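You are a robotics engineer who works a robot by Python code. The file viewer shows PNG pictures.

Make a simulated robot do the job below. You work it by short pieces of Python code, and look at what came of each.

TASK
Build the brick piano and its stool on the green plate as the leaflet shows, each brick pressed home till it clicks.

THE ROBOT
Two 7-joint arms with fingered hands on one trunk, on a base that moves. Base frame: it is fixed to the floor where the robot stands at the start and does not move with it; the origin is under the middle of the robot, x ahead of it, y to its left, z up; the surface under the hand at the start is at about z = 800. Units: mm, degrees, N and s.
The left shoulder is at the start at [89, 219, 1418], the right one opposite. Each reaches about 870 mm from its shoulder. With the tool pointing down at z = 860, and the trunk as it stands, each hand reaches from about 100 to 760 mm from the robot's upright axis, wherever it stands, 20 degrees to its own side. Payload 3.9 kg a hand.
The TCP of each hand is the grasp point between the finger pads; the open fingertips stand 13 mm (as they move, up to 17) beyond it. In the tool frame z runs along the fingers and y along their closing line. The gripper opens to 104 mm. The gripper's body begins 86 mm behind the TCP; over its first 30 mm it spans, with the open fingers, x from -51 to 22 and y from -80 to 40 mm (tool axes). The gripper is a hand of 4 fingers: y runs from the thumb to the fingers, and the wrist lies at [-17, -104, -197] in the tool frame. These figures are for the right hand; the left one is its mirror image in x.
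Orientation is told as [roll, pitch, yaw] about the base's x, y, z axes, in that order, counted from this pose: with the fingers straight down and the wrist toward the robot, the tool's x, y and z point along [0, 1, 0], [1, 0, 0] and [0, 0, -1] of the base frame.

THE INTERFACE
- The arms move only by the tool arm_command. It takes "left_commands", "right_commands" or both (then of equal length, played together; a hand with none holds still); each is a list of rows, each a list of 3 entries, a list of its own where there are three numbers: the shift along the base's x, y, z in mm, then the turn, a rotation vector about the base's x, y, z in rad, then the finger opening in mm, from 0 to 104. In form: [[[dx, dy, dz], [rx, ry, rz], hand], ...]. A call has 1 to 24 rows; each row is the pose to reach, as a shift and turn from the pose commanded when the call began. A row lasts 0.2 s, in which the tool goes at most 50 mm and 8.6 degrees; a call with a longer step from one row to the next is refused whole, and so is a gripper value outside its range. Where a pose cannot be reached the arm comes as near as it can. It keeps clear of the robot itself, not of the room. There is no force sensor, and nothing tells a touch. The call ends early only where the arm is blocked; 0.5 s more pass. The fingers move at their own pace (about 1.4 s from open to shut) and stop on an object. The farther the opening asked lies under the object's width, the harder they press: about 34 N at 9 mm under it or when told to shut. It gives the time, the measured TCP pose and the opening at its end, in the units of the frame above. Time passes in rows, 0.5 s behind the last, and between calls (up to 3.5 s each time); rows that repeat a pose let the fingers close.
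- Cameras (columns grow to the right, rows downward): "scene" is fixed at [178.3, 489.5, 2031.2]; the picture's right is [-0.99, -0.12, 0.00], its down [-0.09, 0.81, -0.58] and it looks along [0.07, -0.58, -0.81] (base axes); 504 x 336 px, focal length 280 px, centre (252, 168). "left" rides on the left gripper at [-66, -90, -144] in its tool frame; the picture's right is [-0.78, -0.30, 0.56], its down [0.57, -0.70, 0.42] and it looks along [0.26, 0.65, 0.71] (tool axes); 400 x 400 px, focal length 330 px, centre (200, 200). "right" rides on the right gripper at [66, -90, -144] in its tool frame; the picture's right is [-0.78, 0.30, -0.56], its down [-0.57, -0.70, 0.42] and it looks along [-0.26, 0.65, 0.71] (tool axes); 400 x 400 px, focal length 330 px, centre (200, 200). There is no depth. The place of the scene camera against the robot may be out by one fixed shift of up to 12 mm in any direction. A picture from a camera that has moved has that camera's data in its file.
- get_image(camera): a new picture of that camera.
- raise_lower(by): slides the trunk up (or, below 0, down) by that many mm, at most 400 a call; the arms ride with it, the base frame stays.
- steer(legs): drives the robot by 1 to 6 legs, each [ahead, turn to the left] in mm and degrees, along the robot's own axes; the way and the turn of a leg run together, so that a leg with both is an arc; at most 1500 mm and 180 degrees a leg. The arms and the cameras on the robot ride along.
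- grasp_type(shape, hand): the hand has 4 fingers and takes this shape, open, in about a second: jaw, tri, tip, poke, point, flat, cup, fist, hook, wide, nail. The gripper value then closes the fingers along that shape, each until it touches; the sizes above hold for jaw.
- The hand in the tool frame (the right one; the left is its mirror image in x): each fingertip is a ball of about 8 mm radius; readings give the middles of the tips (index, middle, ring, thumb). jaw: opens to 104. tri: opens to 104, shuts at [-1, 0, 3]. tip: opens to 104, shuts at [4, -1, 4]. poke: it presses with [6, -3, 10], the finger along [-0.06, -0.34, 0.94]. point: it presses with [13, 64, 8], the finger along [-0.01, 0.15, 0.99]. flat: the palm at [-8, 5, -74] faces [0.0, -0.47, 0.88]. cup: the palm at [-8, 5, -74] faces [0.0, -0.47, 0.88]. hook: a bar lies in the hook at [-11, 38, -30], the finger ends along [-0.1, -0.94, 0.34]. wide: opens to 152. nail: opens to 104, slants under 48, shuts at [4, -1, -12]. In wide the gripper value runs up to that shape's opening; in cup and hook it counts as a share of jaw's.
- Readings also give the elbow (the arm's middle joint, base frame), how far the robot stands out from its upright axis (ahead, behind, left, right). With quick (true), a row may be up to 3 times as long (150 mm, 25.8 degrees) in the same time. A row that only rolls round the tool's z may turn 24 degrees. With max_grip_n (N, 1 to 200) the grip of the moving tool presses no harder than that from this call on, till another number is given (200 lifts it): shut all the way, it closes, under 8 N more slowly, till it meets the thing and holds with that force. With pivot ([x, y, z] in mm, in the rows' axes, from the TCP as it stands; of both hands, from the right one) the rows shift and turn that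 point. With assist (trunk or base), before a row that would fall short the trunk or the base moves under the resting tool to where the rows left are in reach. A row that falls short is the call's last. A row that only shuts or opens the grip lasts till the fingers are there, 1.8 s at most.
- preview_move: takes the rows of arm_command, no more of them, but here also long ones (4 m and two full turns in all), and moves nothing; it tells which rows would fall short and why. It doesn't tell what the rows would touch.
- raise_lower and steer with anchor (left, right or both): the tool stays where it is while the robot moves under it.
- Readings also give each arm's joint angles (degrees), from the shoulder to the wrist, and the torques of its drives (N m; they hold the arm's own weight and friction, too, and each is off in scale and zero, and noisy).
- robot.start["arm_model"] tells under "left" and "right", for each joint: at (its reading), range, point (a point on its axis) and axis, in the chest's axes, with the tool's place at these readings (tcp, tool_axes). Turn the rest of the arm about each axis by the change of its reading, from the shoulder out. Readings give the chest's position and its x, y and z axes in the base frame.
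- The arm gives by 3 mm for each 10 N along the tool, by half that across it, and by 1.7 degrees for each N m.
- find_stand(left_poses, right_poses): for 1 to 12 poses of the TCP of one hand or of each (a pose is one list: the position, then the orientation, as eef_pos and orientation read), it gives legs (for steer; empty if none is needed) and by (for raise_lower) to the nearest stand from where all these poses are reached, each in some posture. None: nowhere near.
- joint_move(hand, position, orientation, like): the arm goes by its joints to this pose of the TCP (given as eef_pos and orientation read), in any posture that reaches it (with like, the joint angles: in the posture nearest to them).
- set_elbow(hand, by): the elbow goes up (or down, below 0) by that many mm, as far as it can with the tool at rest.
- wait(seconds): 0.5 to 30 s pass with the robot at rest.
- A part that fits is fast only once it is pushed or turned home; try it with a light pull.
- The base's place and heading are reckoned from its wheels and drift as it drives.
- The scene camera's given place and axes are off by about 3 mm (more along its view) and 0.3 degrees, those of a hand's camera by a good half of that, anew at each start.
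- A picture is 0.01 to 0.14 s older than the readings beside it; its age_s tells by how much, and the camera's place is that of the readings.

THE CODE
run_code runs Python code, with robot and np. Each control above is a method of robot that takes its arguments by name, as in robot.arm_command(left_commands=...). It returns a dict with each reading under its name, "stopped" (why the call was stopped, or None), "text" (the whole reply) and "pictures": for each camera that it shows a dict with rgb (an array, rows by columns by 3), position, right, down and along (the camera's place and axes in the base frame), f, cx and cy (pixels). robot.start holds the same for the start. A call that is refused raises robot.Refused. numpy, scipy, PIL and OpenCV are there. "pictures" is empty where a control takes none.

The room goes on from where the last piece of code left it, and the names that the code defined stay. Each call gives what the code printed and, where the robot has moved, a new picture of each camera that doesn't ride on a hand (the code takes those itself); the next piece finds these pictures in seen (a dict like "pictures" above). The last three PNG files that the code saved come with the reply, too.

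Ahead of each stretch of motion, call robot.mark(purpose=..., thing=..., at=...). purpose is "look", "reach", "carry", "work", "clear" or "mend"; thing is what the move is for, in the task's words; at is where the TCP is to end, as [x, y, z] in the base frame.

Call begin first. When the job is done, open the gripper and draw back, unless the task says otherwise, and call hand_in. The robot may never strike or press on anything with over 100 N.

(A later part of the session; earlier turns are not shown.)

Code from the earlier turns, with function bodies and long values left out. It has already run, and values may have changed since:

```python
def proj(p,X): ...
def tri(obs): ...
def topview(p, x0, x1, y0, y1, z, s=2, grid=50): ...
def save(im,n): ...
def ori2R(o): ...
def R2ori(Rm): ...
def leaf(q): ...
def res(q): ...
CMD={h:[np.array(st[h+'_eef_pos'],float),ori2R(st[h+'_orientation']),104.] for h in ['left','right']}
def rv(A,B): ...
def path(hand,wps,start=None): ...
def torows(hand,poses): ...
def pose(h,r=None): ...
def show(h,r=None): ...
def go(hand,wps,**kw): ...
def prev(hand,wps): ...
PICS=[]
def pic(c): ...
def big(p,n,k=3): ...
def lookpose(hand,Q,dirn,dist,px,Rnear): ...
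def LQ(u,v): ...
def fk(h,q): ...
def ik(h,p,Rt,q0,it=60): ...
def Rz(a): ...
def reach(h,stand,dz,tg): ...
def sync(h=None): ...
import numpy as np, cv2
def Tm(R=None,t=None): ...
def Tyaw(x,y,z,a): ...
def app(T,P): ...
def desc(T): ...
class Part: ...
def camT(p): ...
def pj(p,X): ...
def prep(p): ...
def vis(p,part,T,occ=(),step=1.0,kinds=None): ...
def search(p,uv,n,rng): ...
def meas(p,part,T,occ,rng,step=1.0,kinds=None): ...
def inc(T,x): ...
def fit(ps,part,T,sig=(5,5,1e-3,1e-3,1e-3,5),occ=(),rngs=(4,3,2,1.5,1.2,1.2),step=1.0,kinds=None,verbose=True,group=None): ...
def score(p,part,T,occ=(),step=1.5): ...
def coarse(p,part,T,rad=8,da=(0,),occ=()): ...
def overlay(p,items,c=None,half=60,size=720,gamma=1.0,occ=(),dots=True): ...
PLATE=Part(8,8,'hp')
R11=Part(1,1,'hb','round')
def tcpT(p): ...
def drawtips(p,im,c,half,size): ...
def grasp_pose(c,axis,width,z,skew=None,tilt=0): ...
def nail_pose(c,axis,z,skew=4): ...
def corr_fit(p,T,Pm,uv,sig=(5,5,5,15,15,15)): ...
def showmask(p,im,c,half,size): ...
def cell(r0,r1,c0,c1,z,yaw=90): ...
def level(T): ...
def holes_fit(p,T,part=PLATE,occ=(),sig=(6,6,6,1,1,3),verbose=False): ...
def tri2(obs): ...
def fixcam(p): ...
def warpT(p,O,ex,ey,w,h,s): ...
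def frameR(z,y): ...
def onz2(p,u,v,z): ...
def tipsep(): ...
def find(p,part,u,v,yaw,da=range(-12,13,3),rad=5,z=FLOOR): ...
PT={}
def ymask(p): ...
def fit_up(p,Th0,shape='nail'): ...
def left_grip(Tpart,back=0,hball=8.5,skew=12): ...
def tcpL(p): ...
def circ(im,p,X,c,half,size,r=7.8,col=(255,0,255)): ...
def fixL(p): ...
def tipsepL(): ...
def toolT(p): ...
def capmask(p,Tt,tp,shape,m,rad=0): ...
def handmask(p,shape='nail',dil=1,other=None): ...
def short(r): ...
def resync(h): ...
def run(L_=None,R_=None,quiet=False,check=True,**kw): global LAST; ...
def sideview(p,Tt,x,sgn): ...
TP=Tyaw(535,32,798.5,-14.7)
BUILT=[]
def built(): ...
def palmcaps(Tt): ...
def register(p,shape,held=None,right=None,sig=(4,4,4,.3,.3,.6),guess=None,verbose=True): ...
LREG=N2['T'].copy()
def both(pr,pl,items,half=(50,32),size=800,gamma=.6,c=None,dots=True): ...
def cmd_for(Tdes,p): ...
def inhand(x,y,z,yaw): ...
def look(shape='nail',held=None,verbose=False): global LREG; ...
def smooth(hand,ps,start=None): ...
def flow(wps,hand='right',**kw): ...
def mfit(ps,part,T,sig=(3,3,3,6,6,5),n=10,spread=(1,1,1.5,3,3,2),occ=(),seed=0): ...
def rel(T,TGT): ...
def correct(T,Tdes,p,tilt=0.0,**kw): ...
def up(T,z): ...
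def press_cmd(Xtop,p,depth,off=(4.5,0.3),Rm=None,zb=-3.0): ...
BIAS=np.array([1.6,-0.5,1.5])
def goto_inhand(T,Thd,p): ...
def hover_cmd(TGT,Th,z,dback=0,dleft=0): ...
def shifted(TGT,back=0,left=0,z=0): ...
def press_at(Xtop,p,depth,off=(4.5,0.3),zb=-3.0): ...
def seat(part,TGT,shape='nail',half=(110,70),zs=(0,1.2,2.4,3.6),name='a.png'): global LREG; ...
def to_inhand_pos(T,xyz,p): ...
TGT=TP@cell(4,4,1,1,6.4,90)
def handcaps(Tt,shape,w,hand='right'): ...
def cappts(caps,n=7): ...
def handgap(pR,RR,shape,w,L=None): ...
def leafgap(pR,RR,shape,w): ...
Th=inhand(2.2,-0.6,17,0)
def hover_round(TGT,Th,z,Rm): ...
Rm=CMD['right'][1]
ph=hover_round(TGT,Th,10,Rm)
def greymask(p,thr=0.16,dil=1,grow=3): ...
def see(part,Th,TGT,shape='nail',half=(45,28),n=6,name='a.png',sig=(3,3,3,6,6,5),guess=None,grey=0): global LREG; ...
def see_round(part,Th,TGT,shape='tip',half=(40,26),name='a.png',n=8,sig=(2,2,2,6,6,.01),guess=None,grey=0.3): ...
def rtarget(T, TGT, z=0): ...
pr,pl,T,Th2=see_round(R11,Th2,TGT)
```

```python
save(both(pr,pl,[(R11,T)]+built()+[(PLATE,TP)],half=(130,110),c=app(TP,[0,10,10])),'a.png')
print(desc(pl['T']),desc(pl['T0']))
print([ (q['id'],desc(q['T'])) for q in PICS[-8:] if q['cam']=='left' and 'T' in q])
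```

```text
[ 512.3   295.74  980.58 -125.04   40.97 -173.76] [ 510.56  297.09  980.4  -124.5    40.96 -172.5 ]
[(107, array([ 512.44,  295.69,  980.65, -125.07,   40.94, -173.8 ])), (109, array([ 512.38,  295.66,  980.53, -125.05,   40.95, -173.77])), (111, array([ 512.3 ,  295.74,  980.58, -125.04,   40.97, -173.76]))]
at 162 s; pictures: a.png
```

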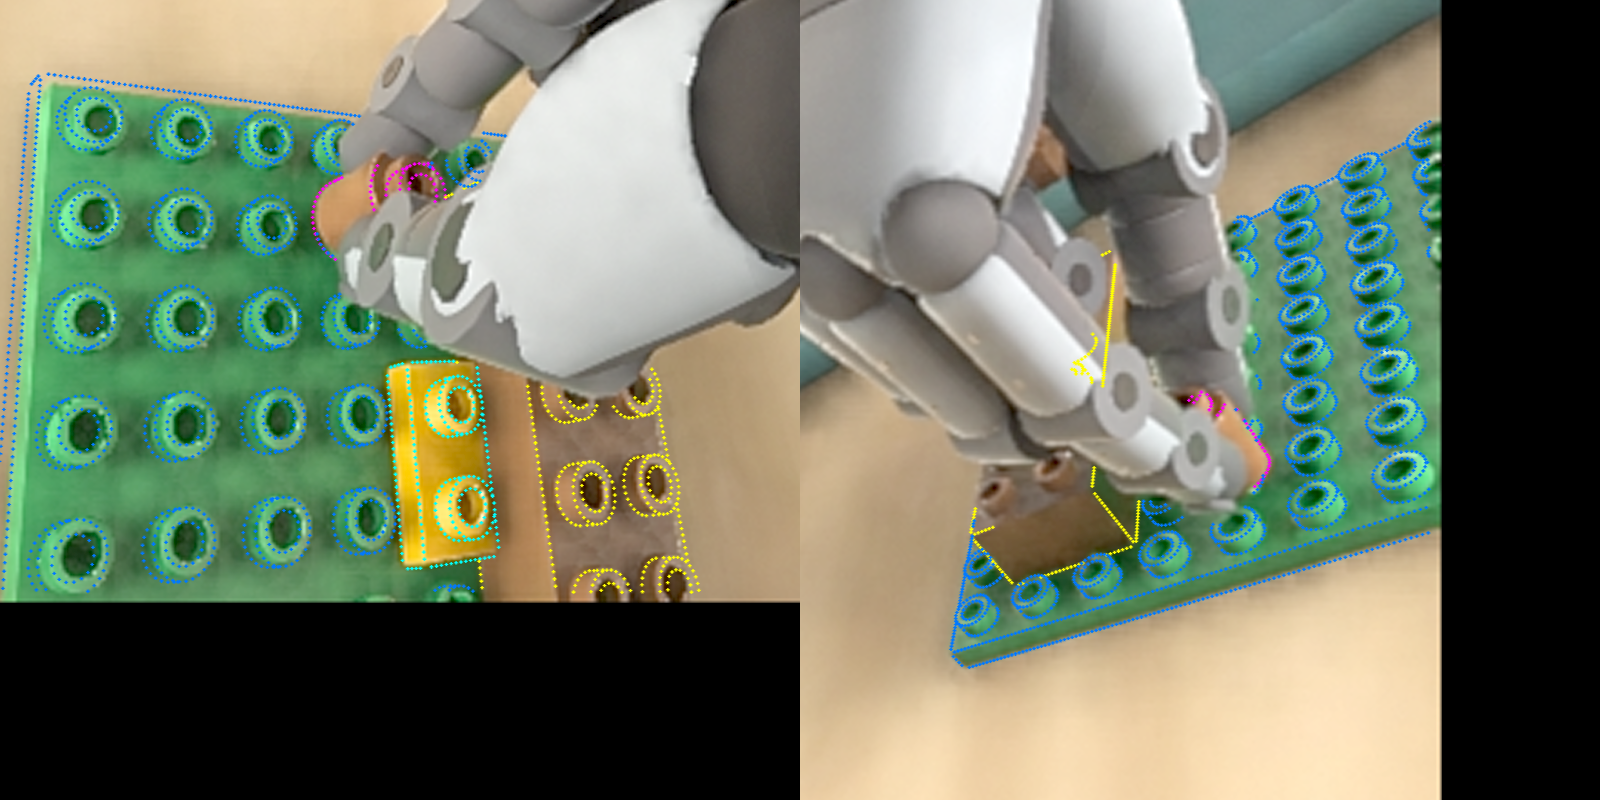

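```python
RG=[TP.copy()]
def gscore(p,T,occ):
    items=[(PLATE,T)]+[(a,T@b) for a,b in BUILT]; s=0; 
    s=3*score(p,PLATE,T,list(occ)+items[1:],1.0)
    for i,(a,Ta) in enumerate(items[1:]):
        try: v=score(p,a,Ta,list(occ)+[x for j,x in enumerate(items[1:]) if j!=i],1.0)
        except Exception: v=0
        s+=(0 if not np.isfinite(v) else v)/max(1,len(items)-1)
    return s
def register(p,shape,held=None,right=None,sig=(3,3,3,.3,.3,.6),guess=None,verbose=True):
    p.pop('T',None); (fixcam if p['cam']=='right' else fixL)(p); p['T0']=p['T'].copy()
    if p['cam']=='right': handmask(p,shape,2)
    else:
        if LREG is not None: p['T']=LREG.copy()
        handmask(p,'nail',3,other=(tcpT(right),right['tips'],shape) if right is not None else None)
        if right is not None: p['caps']=palmcaps(tcpT(right))
    occ=[held] if held else []
    def one(T,holes):
        if holes: T=holes_fit(p,T,occ=occ+[(a,T@b) for a,b in BUILT],sig=(3,3,3,.3,.3,.6))
        T=fit([p],None,T,sig=sig,occ=occ,rngs=(2,1.5,1.2,1.2),step=1.5,group=[(PLATE,np.eye(4))]+BUILT,verbose=False)
        return gscore(p,T,occ),T
    if p['cam']=='right':
        c=[one(RG[-1],False),one(RG[-1],True),one(TP if guess is None else guess,True)]
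        b=max(c,key=lambda x:x[0])[1]; ax=camT(p)[:3,2]
        c+=[one(Tm(None,ax*d)@b,False) for d in (-2.5,2.5)]
    elif LREG is None: c=[one(TP if guess is None else guess,True),one(TP,False)]
    else: c=[one(TP,False),one(TP,True)]
    s,T=max(c,key=lambda x:x[0]); p['gs']=s
    if p['cam']=='right': RG.append(T)
    if verbose: print('reg',p['cam'],[round(x[0],2) for x in c],desc(T))
    p['T']=TP@np.linalg.inv(T)@p['T']; return p
q=[x for x in PICS if x['cam']=='right'][-2]; RG.append(q['T0']@np.linalg.inv(q['T'])@TP); print(desc(RG[-1]))
import time; t0=time.time()
pr,pl,T,Th2=see_round(R11,inhand(2.9,-1.7,16.4,0),TGT); print(time.time()-t0,pr['gs'],pl['gs'],desc(RG[-1]))
```

```text
[536.32  31.25 798.21  -0.13   0.23 -14.35]
score 0.95 fit [537.22  74.51 810.09   1.32  -0.32 137.09] sd [0.31 0.34 0.48 1.45 1.19 0.01] n 104 inl 0.88
in hand [   2.83   -1.61   16.45 -177.87    1.36    0.01] cmd-act [ 2.9 -0.9 -0. ]
off target: back -0.64 left 1.68 up 5.19 | rot about back -0.4 left 1.4 up 61.8
12.356663227081299 1.8773771175898728 1.711128335501409 [535.94  31.98 798.08  -0.06   0.16 -14.26]
at 166 s; pictures: a.png
```

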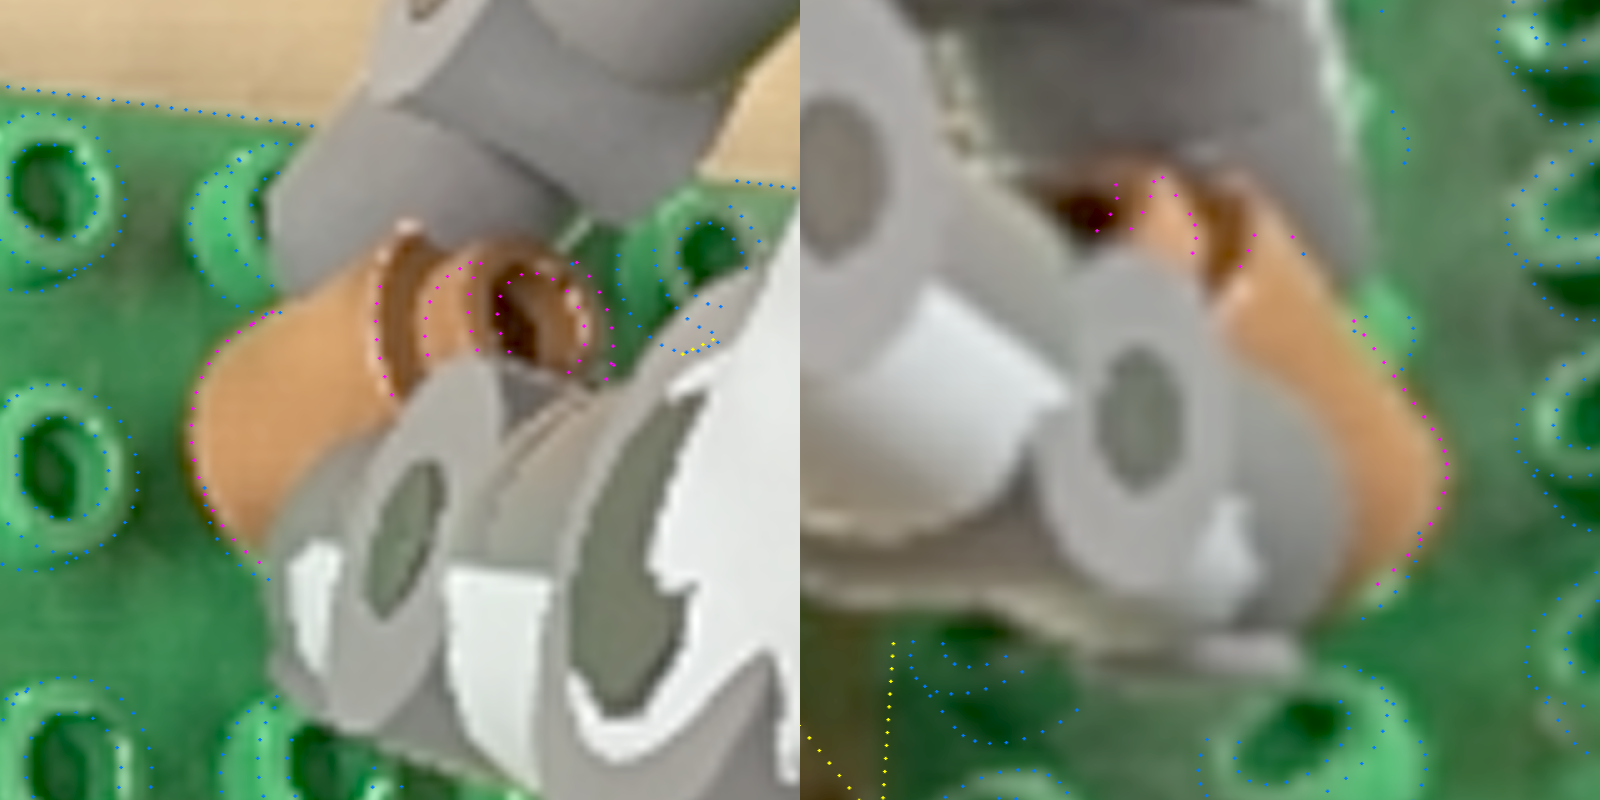

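```python
wp=correct(T,rtarget(T,TGT,4.6),pr,tilt=0.0)
go('right',[wp,dict(p=wp['p']+[0,0,-1.8])])
pr,pl,T,Th2=see_round(R11,Th2,TGT)
```

```text
right t 168.5 pos [541.7  70.9 825.2] ori [-1.0, -0.9, 47.6] w 0.0 | err [-1.4 -0.3  1. ] [-0.2 -0.   0.1] stop None
score 0.98 fit [537.41  72.83 808.58   0.89   0.76 137.38] sd [0.3  0.35 0.5  1.47 1.21 0.01] n 103 inl 0.76
in hand [   2.7    -1.46   16.51 -178.32    0.38   -0.43] cmd-act [ 3.1 -1.  -0.9]
off target: back -0.03 left 0.11 up 3.68 | rot about back -1.2 left 0.4 up 62.1
at 171 s; pictures: scene, a.png
```

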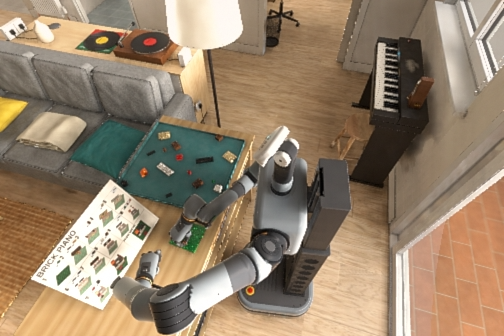

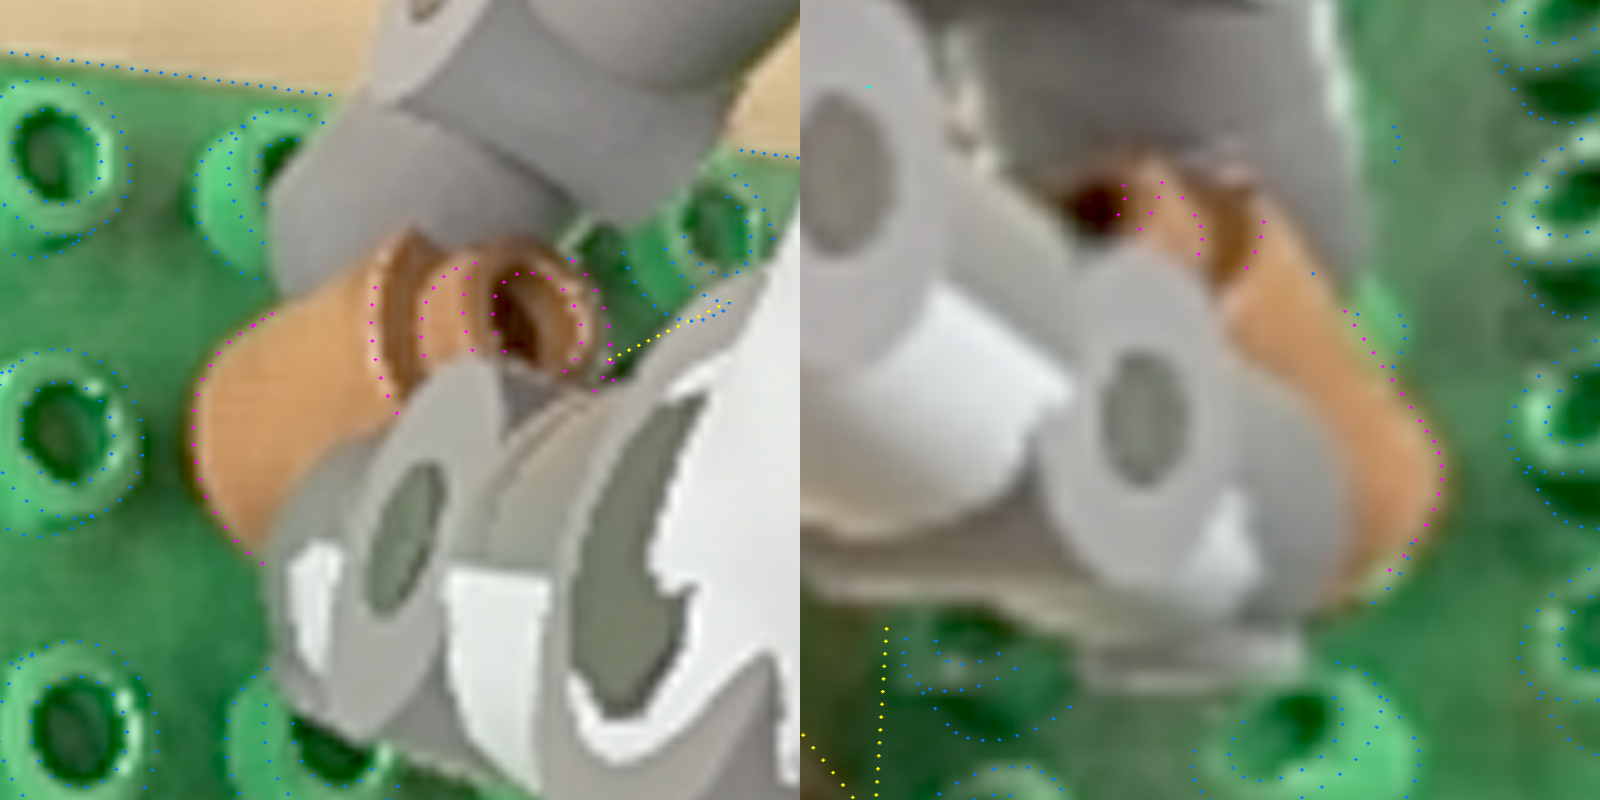

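```python
pc=CMD['right'][0]+[0,0,-7.5]
robot.mark(purpose='work',thing='brown round 1x1 leg',at=list(pc))
go('right',[dict(p=pc,v=2.5)])
print(tipsep())
pr,pl,T,Th3=see_round(R11,Th2,TGT,sig=(1,1,3,4,4,.01))
```

```text
right t 171.5 pos [542.   72.9 824.2] ori [-1.0, -1.3, 47.5] w 0.0 | err [-1.1  1.7  7.5] [ 0.1 -0.3 -0. ] stop None
(array([7.4, 6.1, 5.2]), array([ -1.6, -10.9,   3. ]), np.float64(19.4), array([-11.1,  -2.1, -57.2]))
score 0.99 fit [537.42  72.86 806.91   2.14  -1.12 137.42] sd [0.28 0.31 0.46 1.28 1.16 0.01] n 101 inl 0.73
in hand [   2.94   -1.98   16.47 -176.62    2.01   -0.39] cmd-act [ 2.6 -1.1 -6.8]
off target: back -0.02 left 0.14 up 2.01 | rot about back -0.2 left 2.5 up 62.1
at 174 s; pictures: scene, a.png
```

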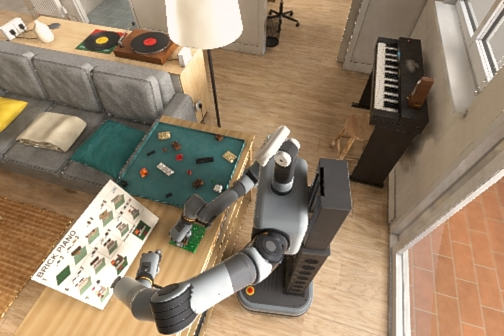

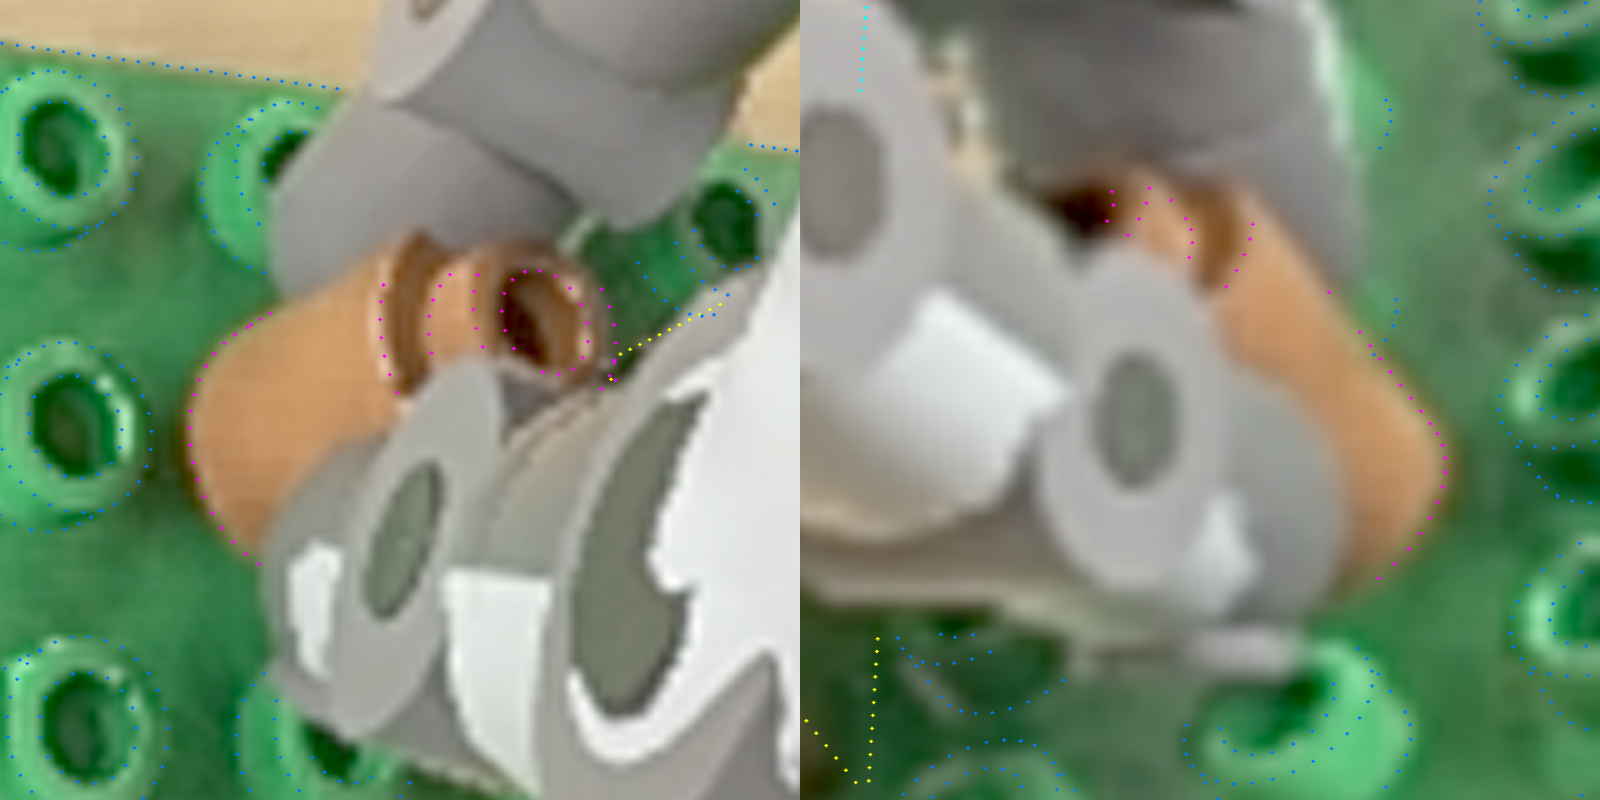

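```python
p0=CMD['right'][0].copy(); Ta=tcpT(pr)
robot.mark(purpose='clear',thing='brown round 1x1 leg',at=list(p0+[0,0,33]))
Rm=ori2R([0,0,47.5])
go('right',[dict(p=p0+[0,0,6]),dict(w=27),dict(p=p0+[0,0,33],R=Rm,v=14)])
robot.mark(purpose='work',thing='brown round 1x1 leg',at=list(TGT[:3,3]+[0,0,36]))
go('right',[dict(w=0)])
pr,pl,T=seat(R11,rtarget(T,TGT),shape='tip',half=(50,36))
print(tipsep(),app(tcpT(pr),[4,-1,12]),app(TGT,[0,0,23.3]))
```

```text
right t 176.3 pos [543.5  70.6 850.4] ori [0.0, 0.3, 47.6] w 26.7 | err [ 0.4 -0.6  0.7] [-0.2  0.2  0.1] stop None
right t 177.9 pos [543.6  70.5 850.1] ori [-0.1, 0.3, 47.6] w 0.0 | err [ 0.5 -0.7  0.4] [-0.3  0.1  0.1] stop None
score 1.27 tool [ 541.6    72.    849.52 -179.77    0.13  136.92] cmd-act [ 1.5 -0.8  0.2]
off target: back -0.04 left 0.03 up 2.21 | rot about back -0.7 left 2.5 up -0.0
(array([7.3, 2.7, 3.9]), array([-0.2, -5.4,  1.4]), np.float64(11.3), array([-11.1,  -2.8, -49. ])) [537.98286165  73.94691664 837.51934404] [537.41217576  72.72077367 828.2       ]
at 178 s; pictures: scene, a.png
```

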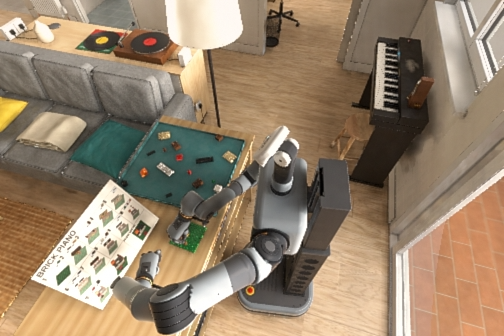

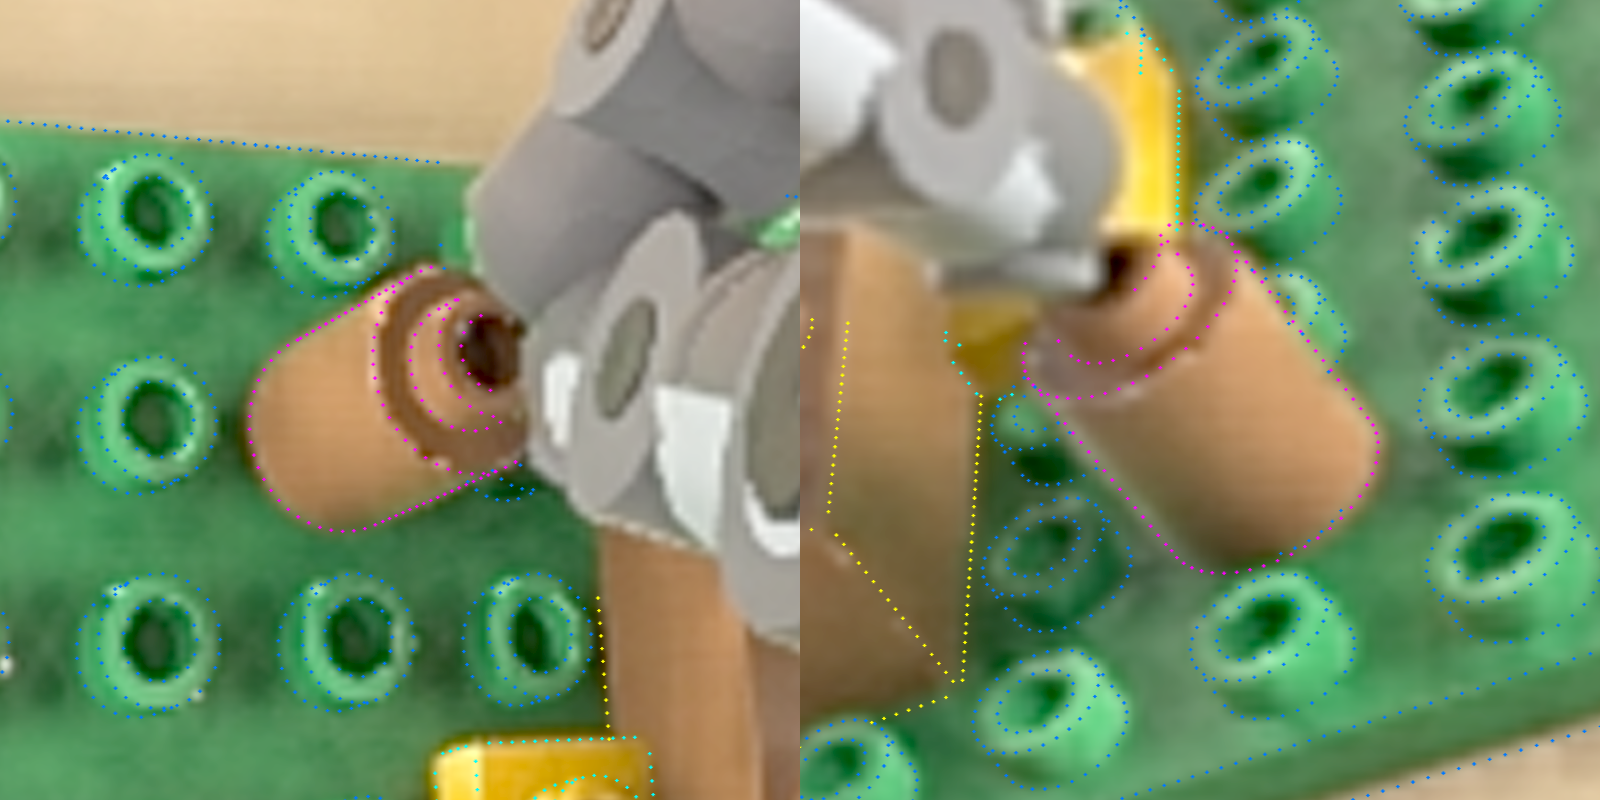

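```python
Xtop=app(TGT,[0,0,23.3])
pc=press_at(Xtop,pr,7,off=(5.3,0.5),zb=12.5); print(pc)
go('right',[dict(p=pc+[0,0,12]),dict(p=pc,v=4)])
pr,pl,T=seat(R11,rtarget(T,TGT),shape='tip',half=(50,36))
print(tipsep())
```

```text
[542.47022902  67.94350913 833.89566847]
right t 181.1 pos [542.4  68.9 841.2] ori [-0.2, -0.5, 47.5] w 0.0 | err [-0.1  1.   7.3] [ 0.2 -0.5 -0. ] stop None
score 1.39 tool [540.62  69.3  840.99 179.66   0.16 136.9 ] cmd-act [ 1.8 -1.4 -7.1]
off target: back -0.11 left -0.01 up 0.68 | rot about back -0.2 left 0.5 up 0.0
(array([7.4, 1.3, 3.3]), array([-2.1, -5.3,  1.7]), np.float64(11.7), array([-11. ,  -2.4, -56.6]))
at 181 s; pictures: scene, a.png
```

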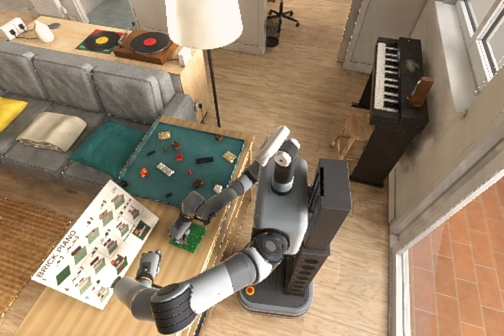

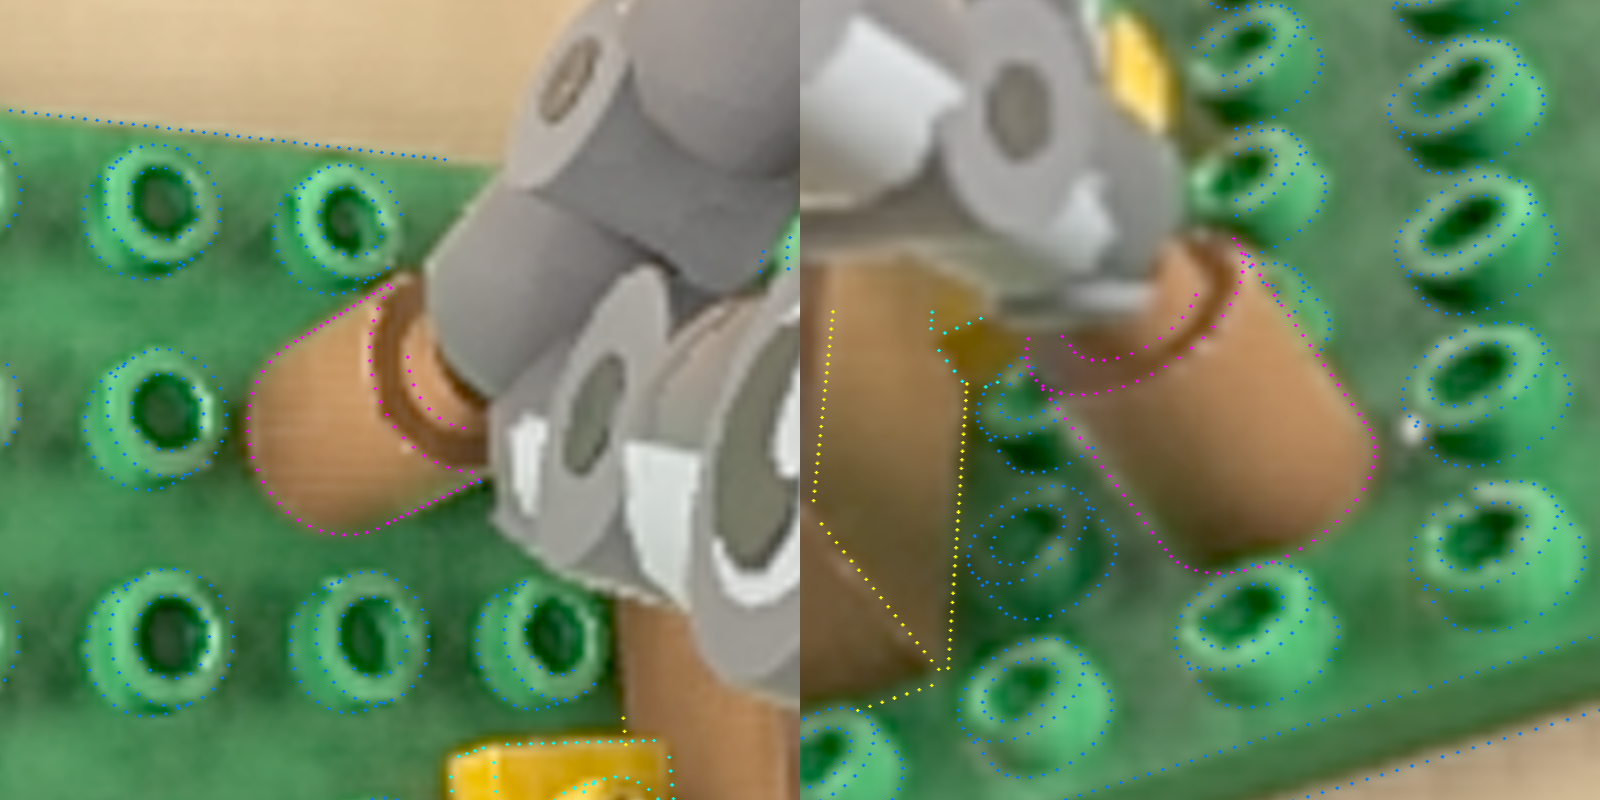

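```python
go('right',[dict(p=CMD['right'][0]+[0,0,-4],v=2)])
pr,pl,T=seat(R11,rtarget(T,TGT),shape='tip',half=(50,36))
print(tipsep())
```

```text
right t 184.1 pos [543.   68.9 842. ] ori [0.0, -0.8, 47.4] w 0.0 | err [ 0.5  1.  12.1] [ 0.6 -0.5 -0.1] stop None
score 1.39 tool [541.21  70.14 840.63 179.     0.14 136.93] cmd-act [  1.3  -2.2 -10.7]
off target: back -0.08 left 0.00 up 0.47 | rot about back -0.3 left 0.7 up -0.0
(array([7.3, 0.2, 3.5]), array([-2.6, -5.6,  2. ]), np.float64(11.6), array([-11. ,  -2.4, -56.6]))
at 184 s; pictures: scene, a.png
```

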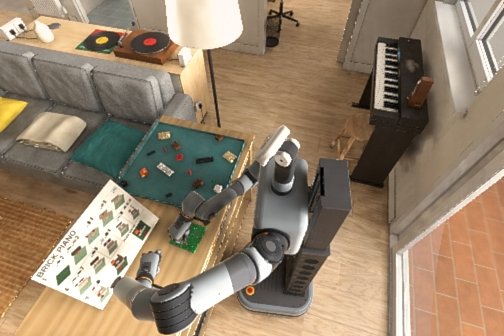

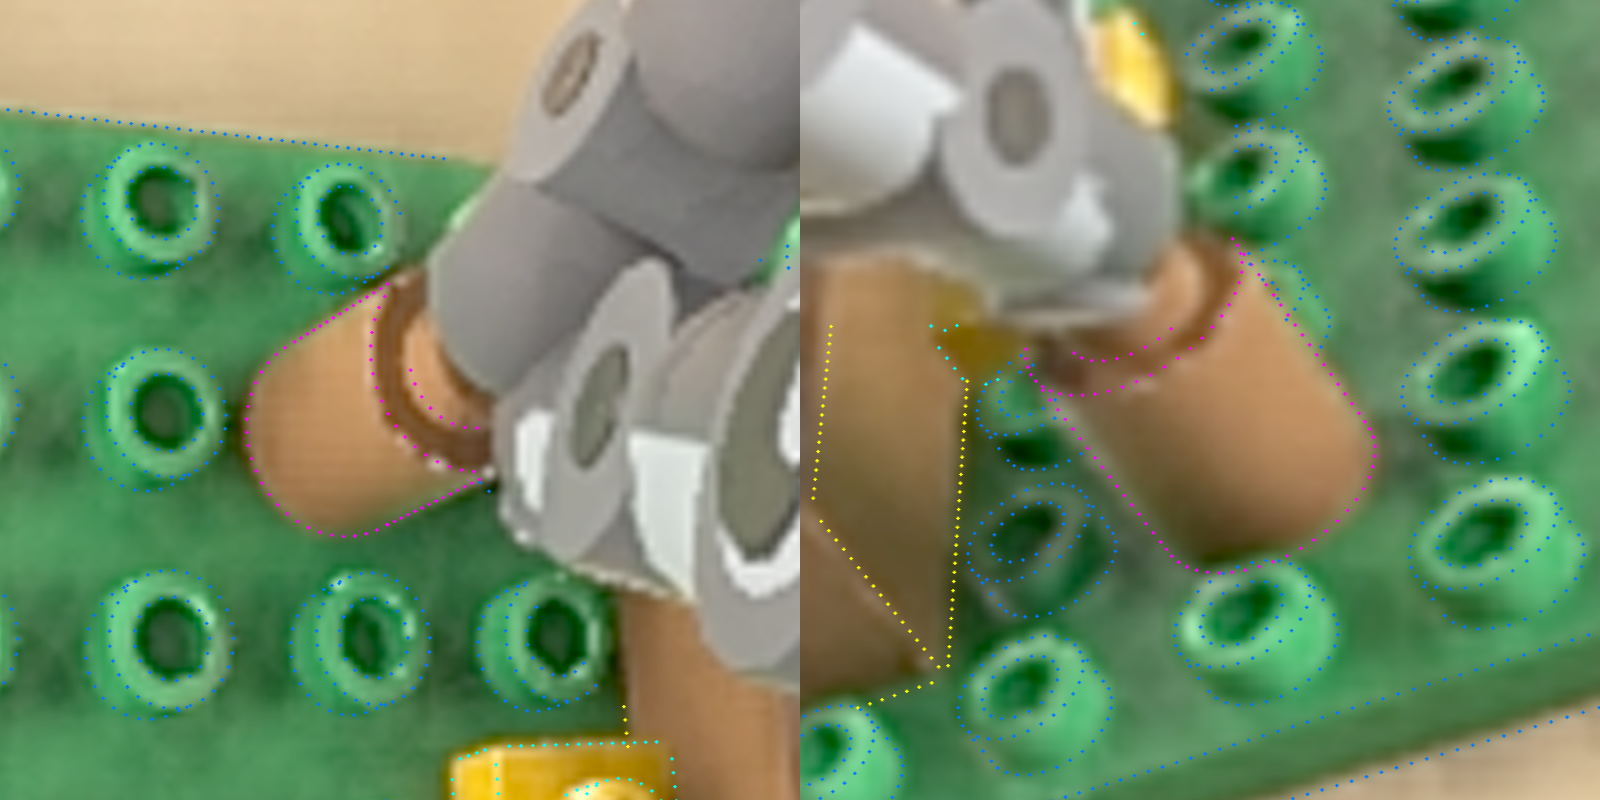

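```python
BUILT.append((R11,cell(4,4,1,1,6.4,90)))
c=PT['legF'][1][:3,3]
for yaw in (47.5,30,15):
    Rg=ori2R([0,0,yaw]); pg=c-Rg@np.array([3.3,-1.3,19.3])
    print(yaw,prev('right',[dict(p=[545,40,880]),dict(p=[640,-200,890],R=Rg),dict(p=pg+[0,0,30]),dict(p=pg)])[:400])
```

```text
47.5 right hand would fall short: row 4 (row 4: the arm is stretched; short by 21.0 mm and 0.0 degrees; the last pose is in reach with the trunk moved by -50.0 mm; with assist the robot looks for a place from which the rows are in reach)
right fingertips at the last pose, as now bent (base frame): [[790.0, -437.0, 822.0], [801.0, -451.0, 882.0], [814.0, -465.0, 889.0], [794.0, -448.0, 823.0]]
30 every row is in reach
right fingertips at the last pose, as now bent (base frame): [[791.0, -437.0, 822.0], [798.0, -453.0, 882.0], [806.0, -471.0, 889.0], [791.0, -448.0, 823.0]]
15 every row is in reach
right fingertips at the last pose, as now bent (base frame): [[792.0, -437.0, 822.0], [795.0, -455.0, 882.0], [798.0, -473.0, 889.0], [789.0, -448.0, 823.0]]
at 186 s; pictures: scene
```

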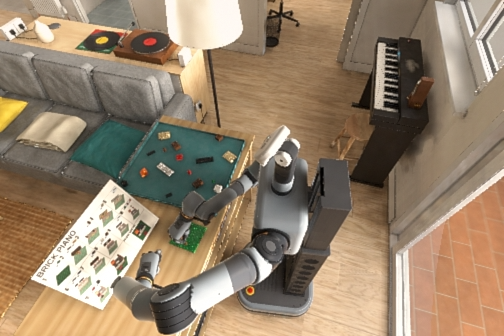

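```python
Rg=ori2R([0,0,15]); pg=c-Rg@np.array([3.3,-1.3,19.3])
robot.mark(purpose='reach',thing='brown round 1x1 leg',at=list(pg))
p0=CMD['right'][0]
flow([dict(p=p0+[0,0,22],v=22),dict(p=[552,30,880],v=40),dict(p=pg+[-40,80,60],R=Rg,w=32),dict(p=pg+[0,0,26]+BIAS,v=35)])
def locate(part,T0,shape='tip',rad=6,da=(0,),half=60,sig=None,name='a.png',p=None):
    p=p or pic('right'); p.pop('T',None); fixcam(p); handmask(p,shape,1)
    T=coarse(p,part,T0,rad,da); T=fit([p],part,T,sig=sig or (5,5,1.5,.01,.01,3 if len(da)>1 else .01),rngs=(2,1.5,1.2,1.2))
    im=overlay(p,[(part,T)],c=pj(p,app(T,[0,0,part.h/2])),half=half,size=800); save(np.hstack([im,cv2.resize(p['rgb'],(800,800),interpolation=cv2.INTER_CUBIC)]),name)
    print('score %.2f'%score(p,part,T,(),1.0),'in hand',desc(np.linalg.inv(tcpT(p))@T),tipsep()); return p,T
pr,T=locate(R11,PT['legF'][1])
```

```text
right t 190.6 pos [ 796.  -442.5  853. ] ori [0.0, 0.4, 14.9] w 29.6 | err [0.7 1.4 0.2] [-0.1  0.4 -0.1] stop None
fit [ 787.33 -440.49  805.33    0.     -0.      0.  ] sd [0.67 0.31 1.27 0.01 0.01 0.01] n 160 inl 0.65
score 0.56 in hand [   2.73   -5.52   46.95 -179.9     0.47  104.89] (array([ 8. , 22.8,  4. ]), array([ -1.1, -24.9,   3.1]), np.float64(48.6), array([-10.9,  -3.4, -46.8]))
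at 191 s; pictures: scene, a.png
```

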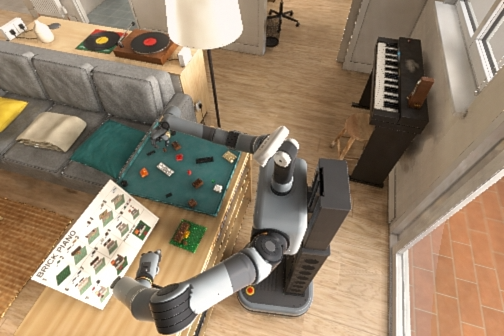

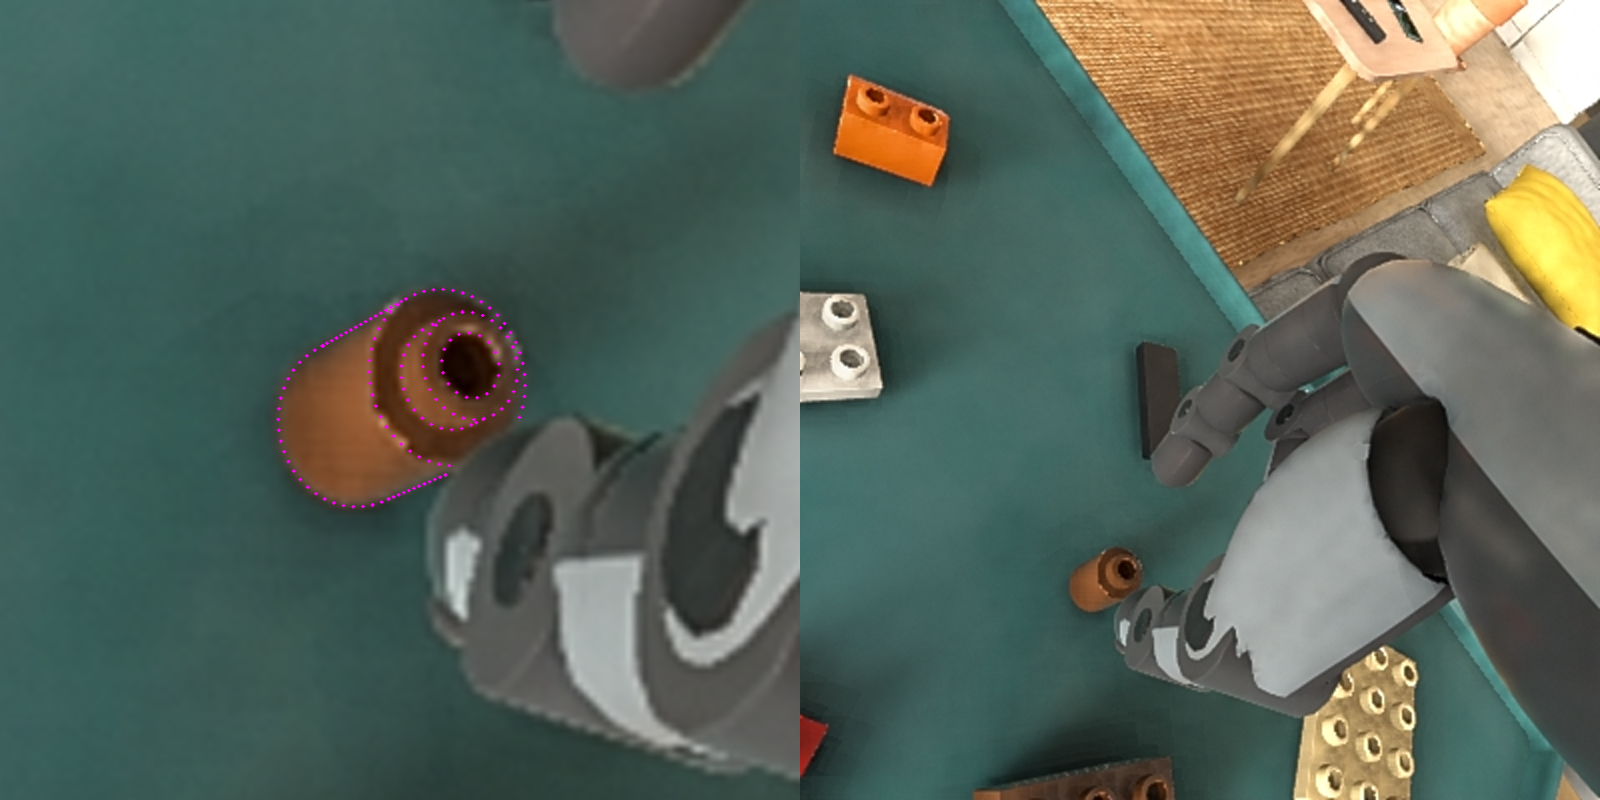

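```python
pF=pr
pc=to_inhand_pos(T,[3.3,-1.3,19.3],pr)
go('right',[dict(p=pc+[0,0,13],w=27),dict(p=pc)])
pr,T=locate(R11,T,rad=4,half=45)
```

```text
right t 193.6 pos [ 790.6 -444.5  826.3] ori [-0.1, 0.4, 14.9] w 29.4 | err [-0.5  1.1  1.1] [-0.2  0.4 -0.1] stop None
fit [ 788.12 -441.99  804.94    0.      0.      0.  ] sd [0.73 0.29 1.11 0.01 0.01 0.01] n 171 inl 0.72
score 0.63 in hand [   3.81    0.24   19.93 -179.91    0.44  104.88] (array([ 8.2, 20.1,  3.7]), array([ -0.6, -21.6,   1.8]), np.float64(42.7), array([-10.9,  -3.4, -46.8]))
at 194 s; pictures: scene, a.png
```

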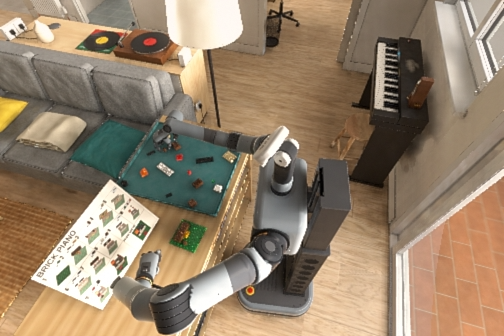

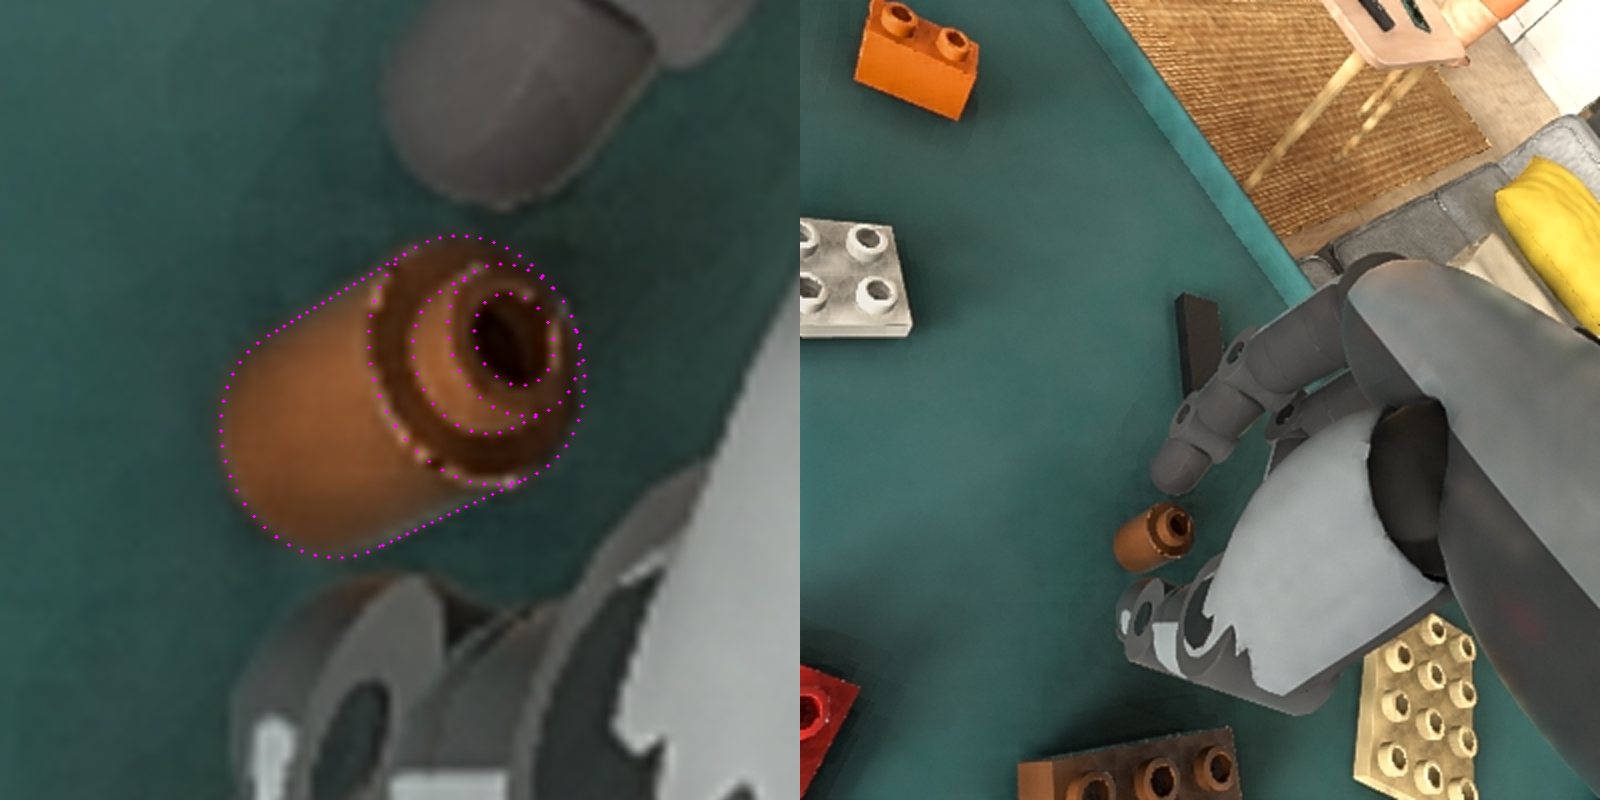

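```python
pF2=pr
d=tcpT(pr)[:3,:3]@np.array([0.3,0.8,1.8])
go('right',[dict(p=CMD['right'][0]+d,w=22),dict(w=0),dict(n=2)],max_grip_n=12)
print(tipsep())
TGT=TP@cell(4,4,6,6,6.4,90)
robot.mark(purpose='carry',thing='brown round 1x1 leg',at=list(TGT[:3,3]+[0,0,18]))
go('right',[dict(p=CMD['right'][0]+[0,0,14],v=7)])
print(tipsep())
pr3=pic('right'); fixcam(pr3); handmask(pr3,'tip',0); greymask(pr3,.3)
T3=mfit([pr3],R11,tcpT(pr3)@inhand(3,-1.3,18,0),sig=(2,2,.5,5,5,.01),n=8)
Th=np.linalg.inv(tcpT(pr3))@T3; print(desc(Th))
save(overlay(pr3,[(R11,T3)],c=pj(pr3,T3[:3,3]+[0,0,10]),half=40,size=800),'a.png')
```

```text
right t 197.8 pos [ 790.9 -446.6  824.4] ori [-0.1, 0.4, 14.9] w 3.9 | err [-0.9 -1.5  1. ] [-0.2  0.4 -0.1] stop None
(array([7.3, 7. , 4.1]), array([-2. , -9. ,  2.1]), np.float64(18.6), array([-11.2,  -3.2, -51.3]))
right t 198.8 pos [ 792.  -445.   839.1] ori [-0.1, 0.3, 14.9] w 3.9 | err [0.2 0.1 1.7] [-0.2  0.3 -0.1] stop None
(array([7.2, 7. , 3.8]), array([ -0.3, -10. ,   2.5]), np.float64(18.6), array([-11.1,  -2.6, -55.6]))
score 0.63 fit [ 788.54 -439.91  817.8     3.07    0.18  105.42] sd [0.49 0.32 0.49 1.07 1.22 0.01] n 72 inl 0.86
[   3.95   -0.5    19.15 -177.32   -0.22   -0.51]
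at 199 s; pictures: scene, a.png
```

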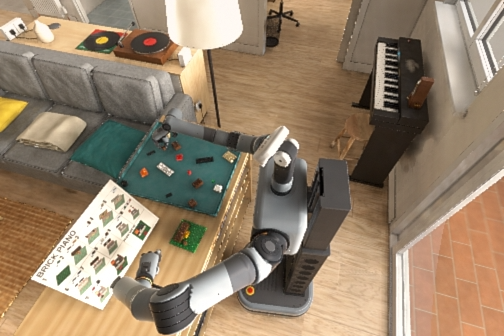

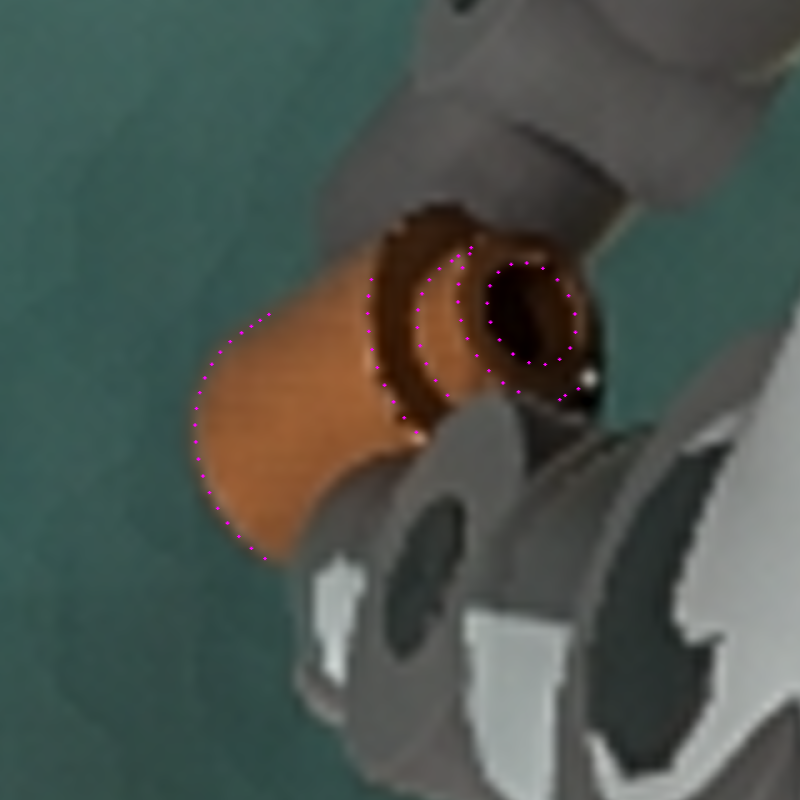

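```python
Th=inhand(3.7,-0.8,19,0); Rm=ori2R([0,0,47.5]); BI2=np.array([2.7,0,0.])
ph=hover_round(TGT,Th,8,Rm)-BIAS+BI2
flow([dict(p=CMD['right'][0]+[-20,25,28],v=30),dict(p=ph+[25,-50,36],R=Rm),dict(p=ph+[0,0,12],v=30),dict(p=ph)])
print(tipsep())
pr,pl,T,Th2=see_round(R11,Th,TGT)
```

```text
right t 204.8 pos [521.2  -8.3 832.7] ori [-0.1, 0.1, 47.3] w 3.4 | err [-1.9 -1.7  0.8] [-0.1 -0.  -0.2] stop None
(array([7.2, 7. , 3.8]), array([  0.7, -11.2,   3.2]), np.float64(19.3), array([-10.9,  -2.3, -57.3]))
score 0.83 fit [513.95  -3.04 813.11   2.44  -1.22 137.1 ] sd [0.32 0.31 0.4  1.1  1.04 0.01] n 147 inl 0.78
in hand [   5.86   -0.54   18.63 -177.85    1.25   -0.5 ] cmd-act [4.4 0.  0.2]
off target: back -3.47 left 0.76 up 8.21 | rot about back -0.2 left 2.9 up 61.8
at 207 s; pictures: scene, a.png
```

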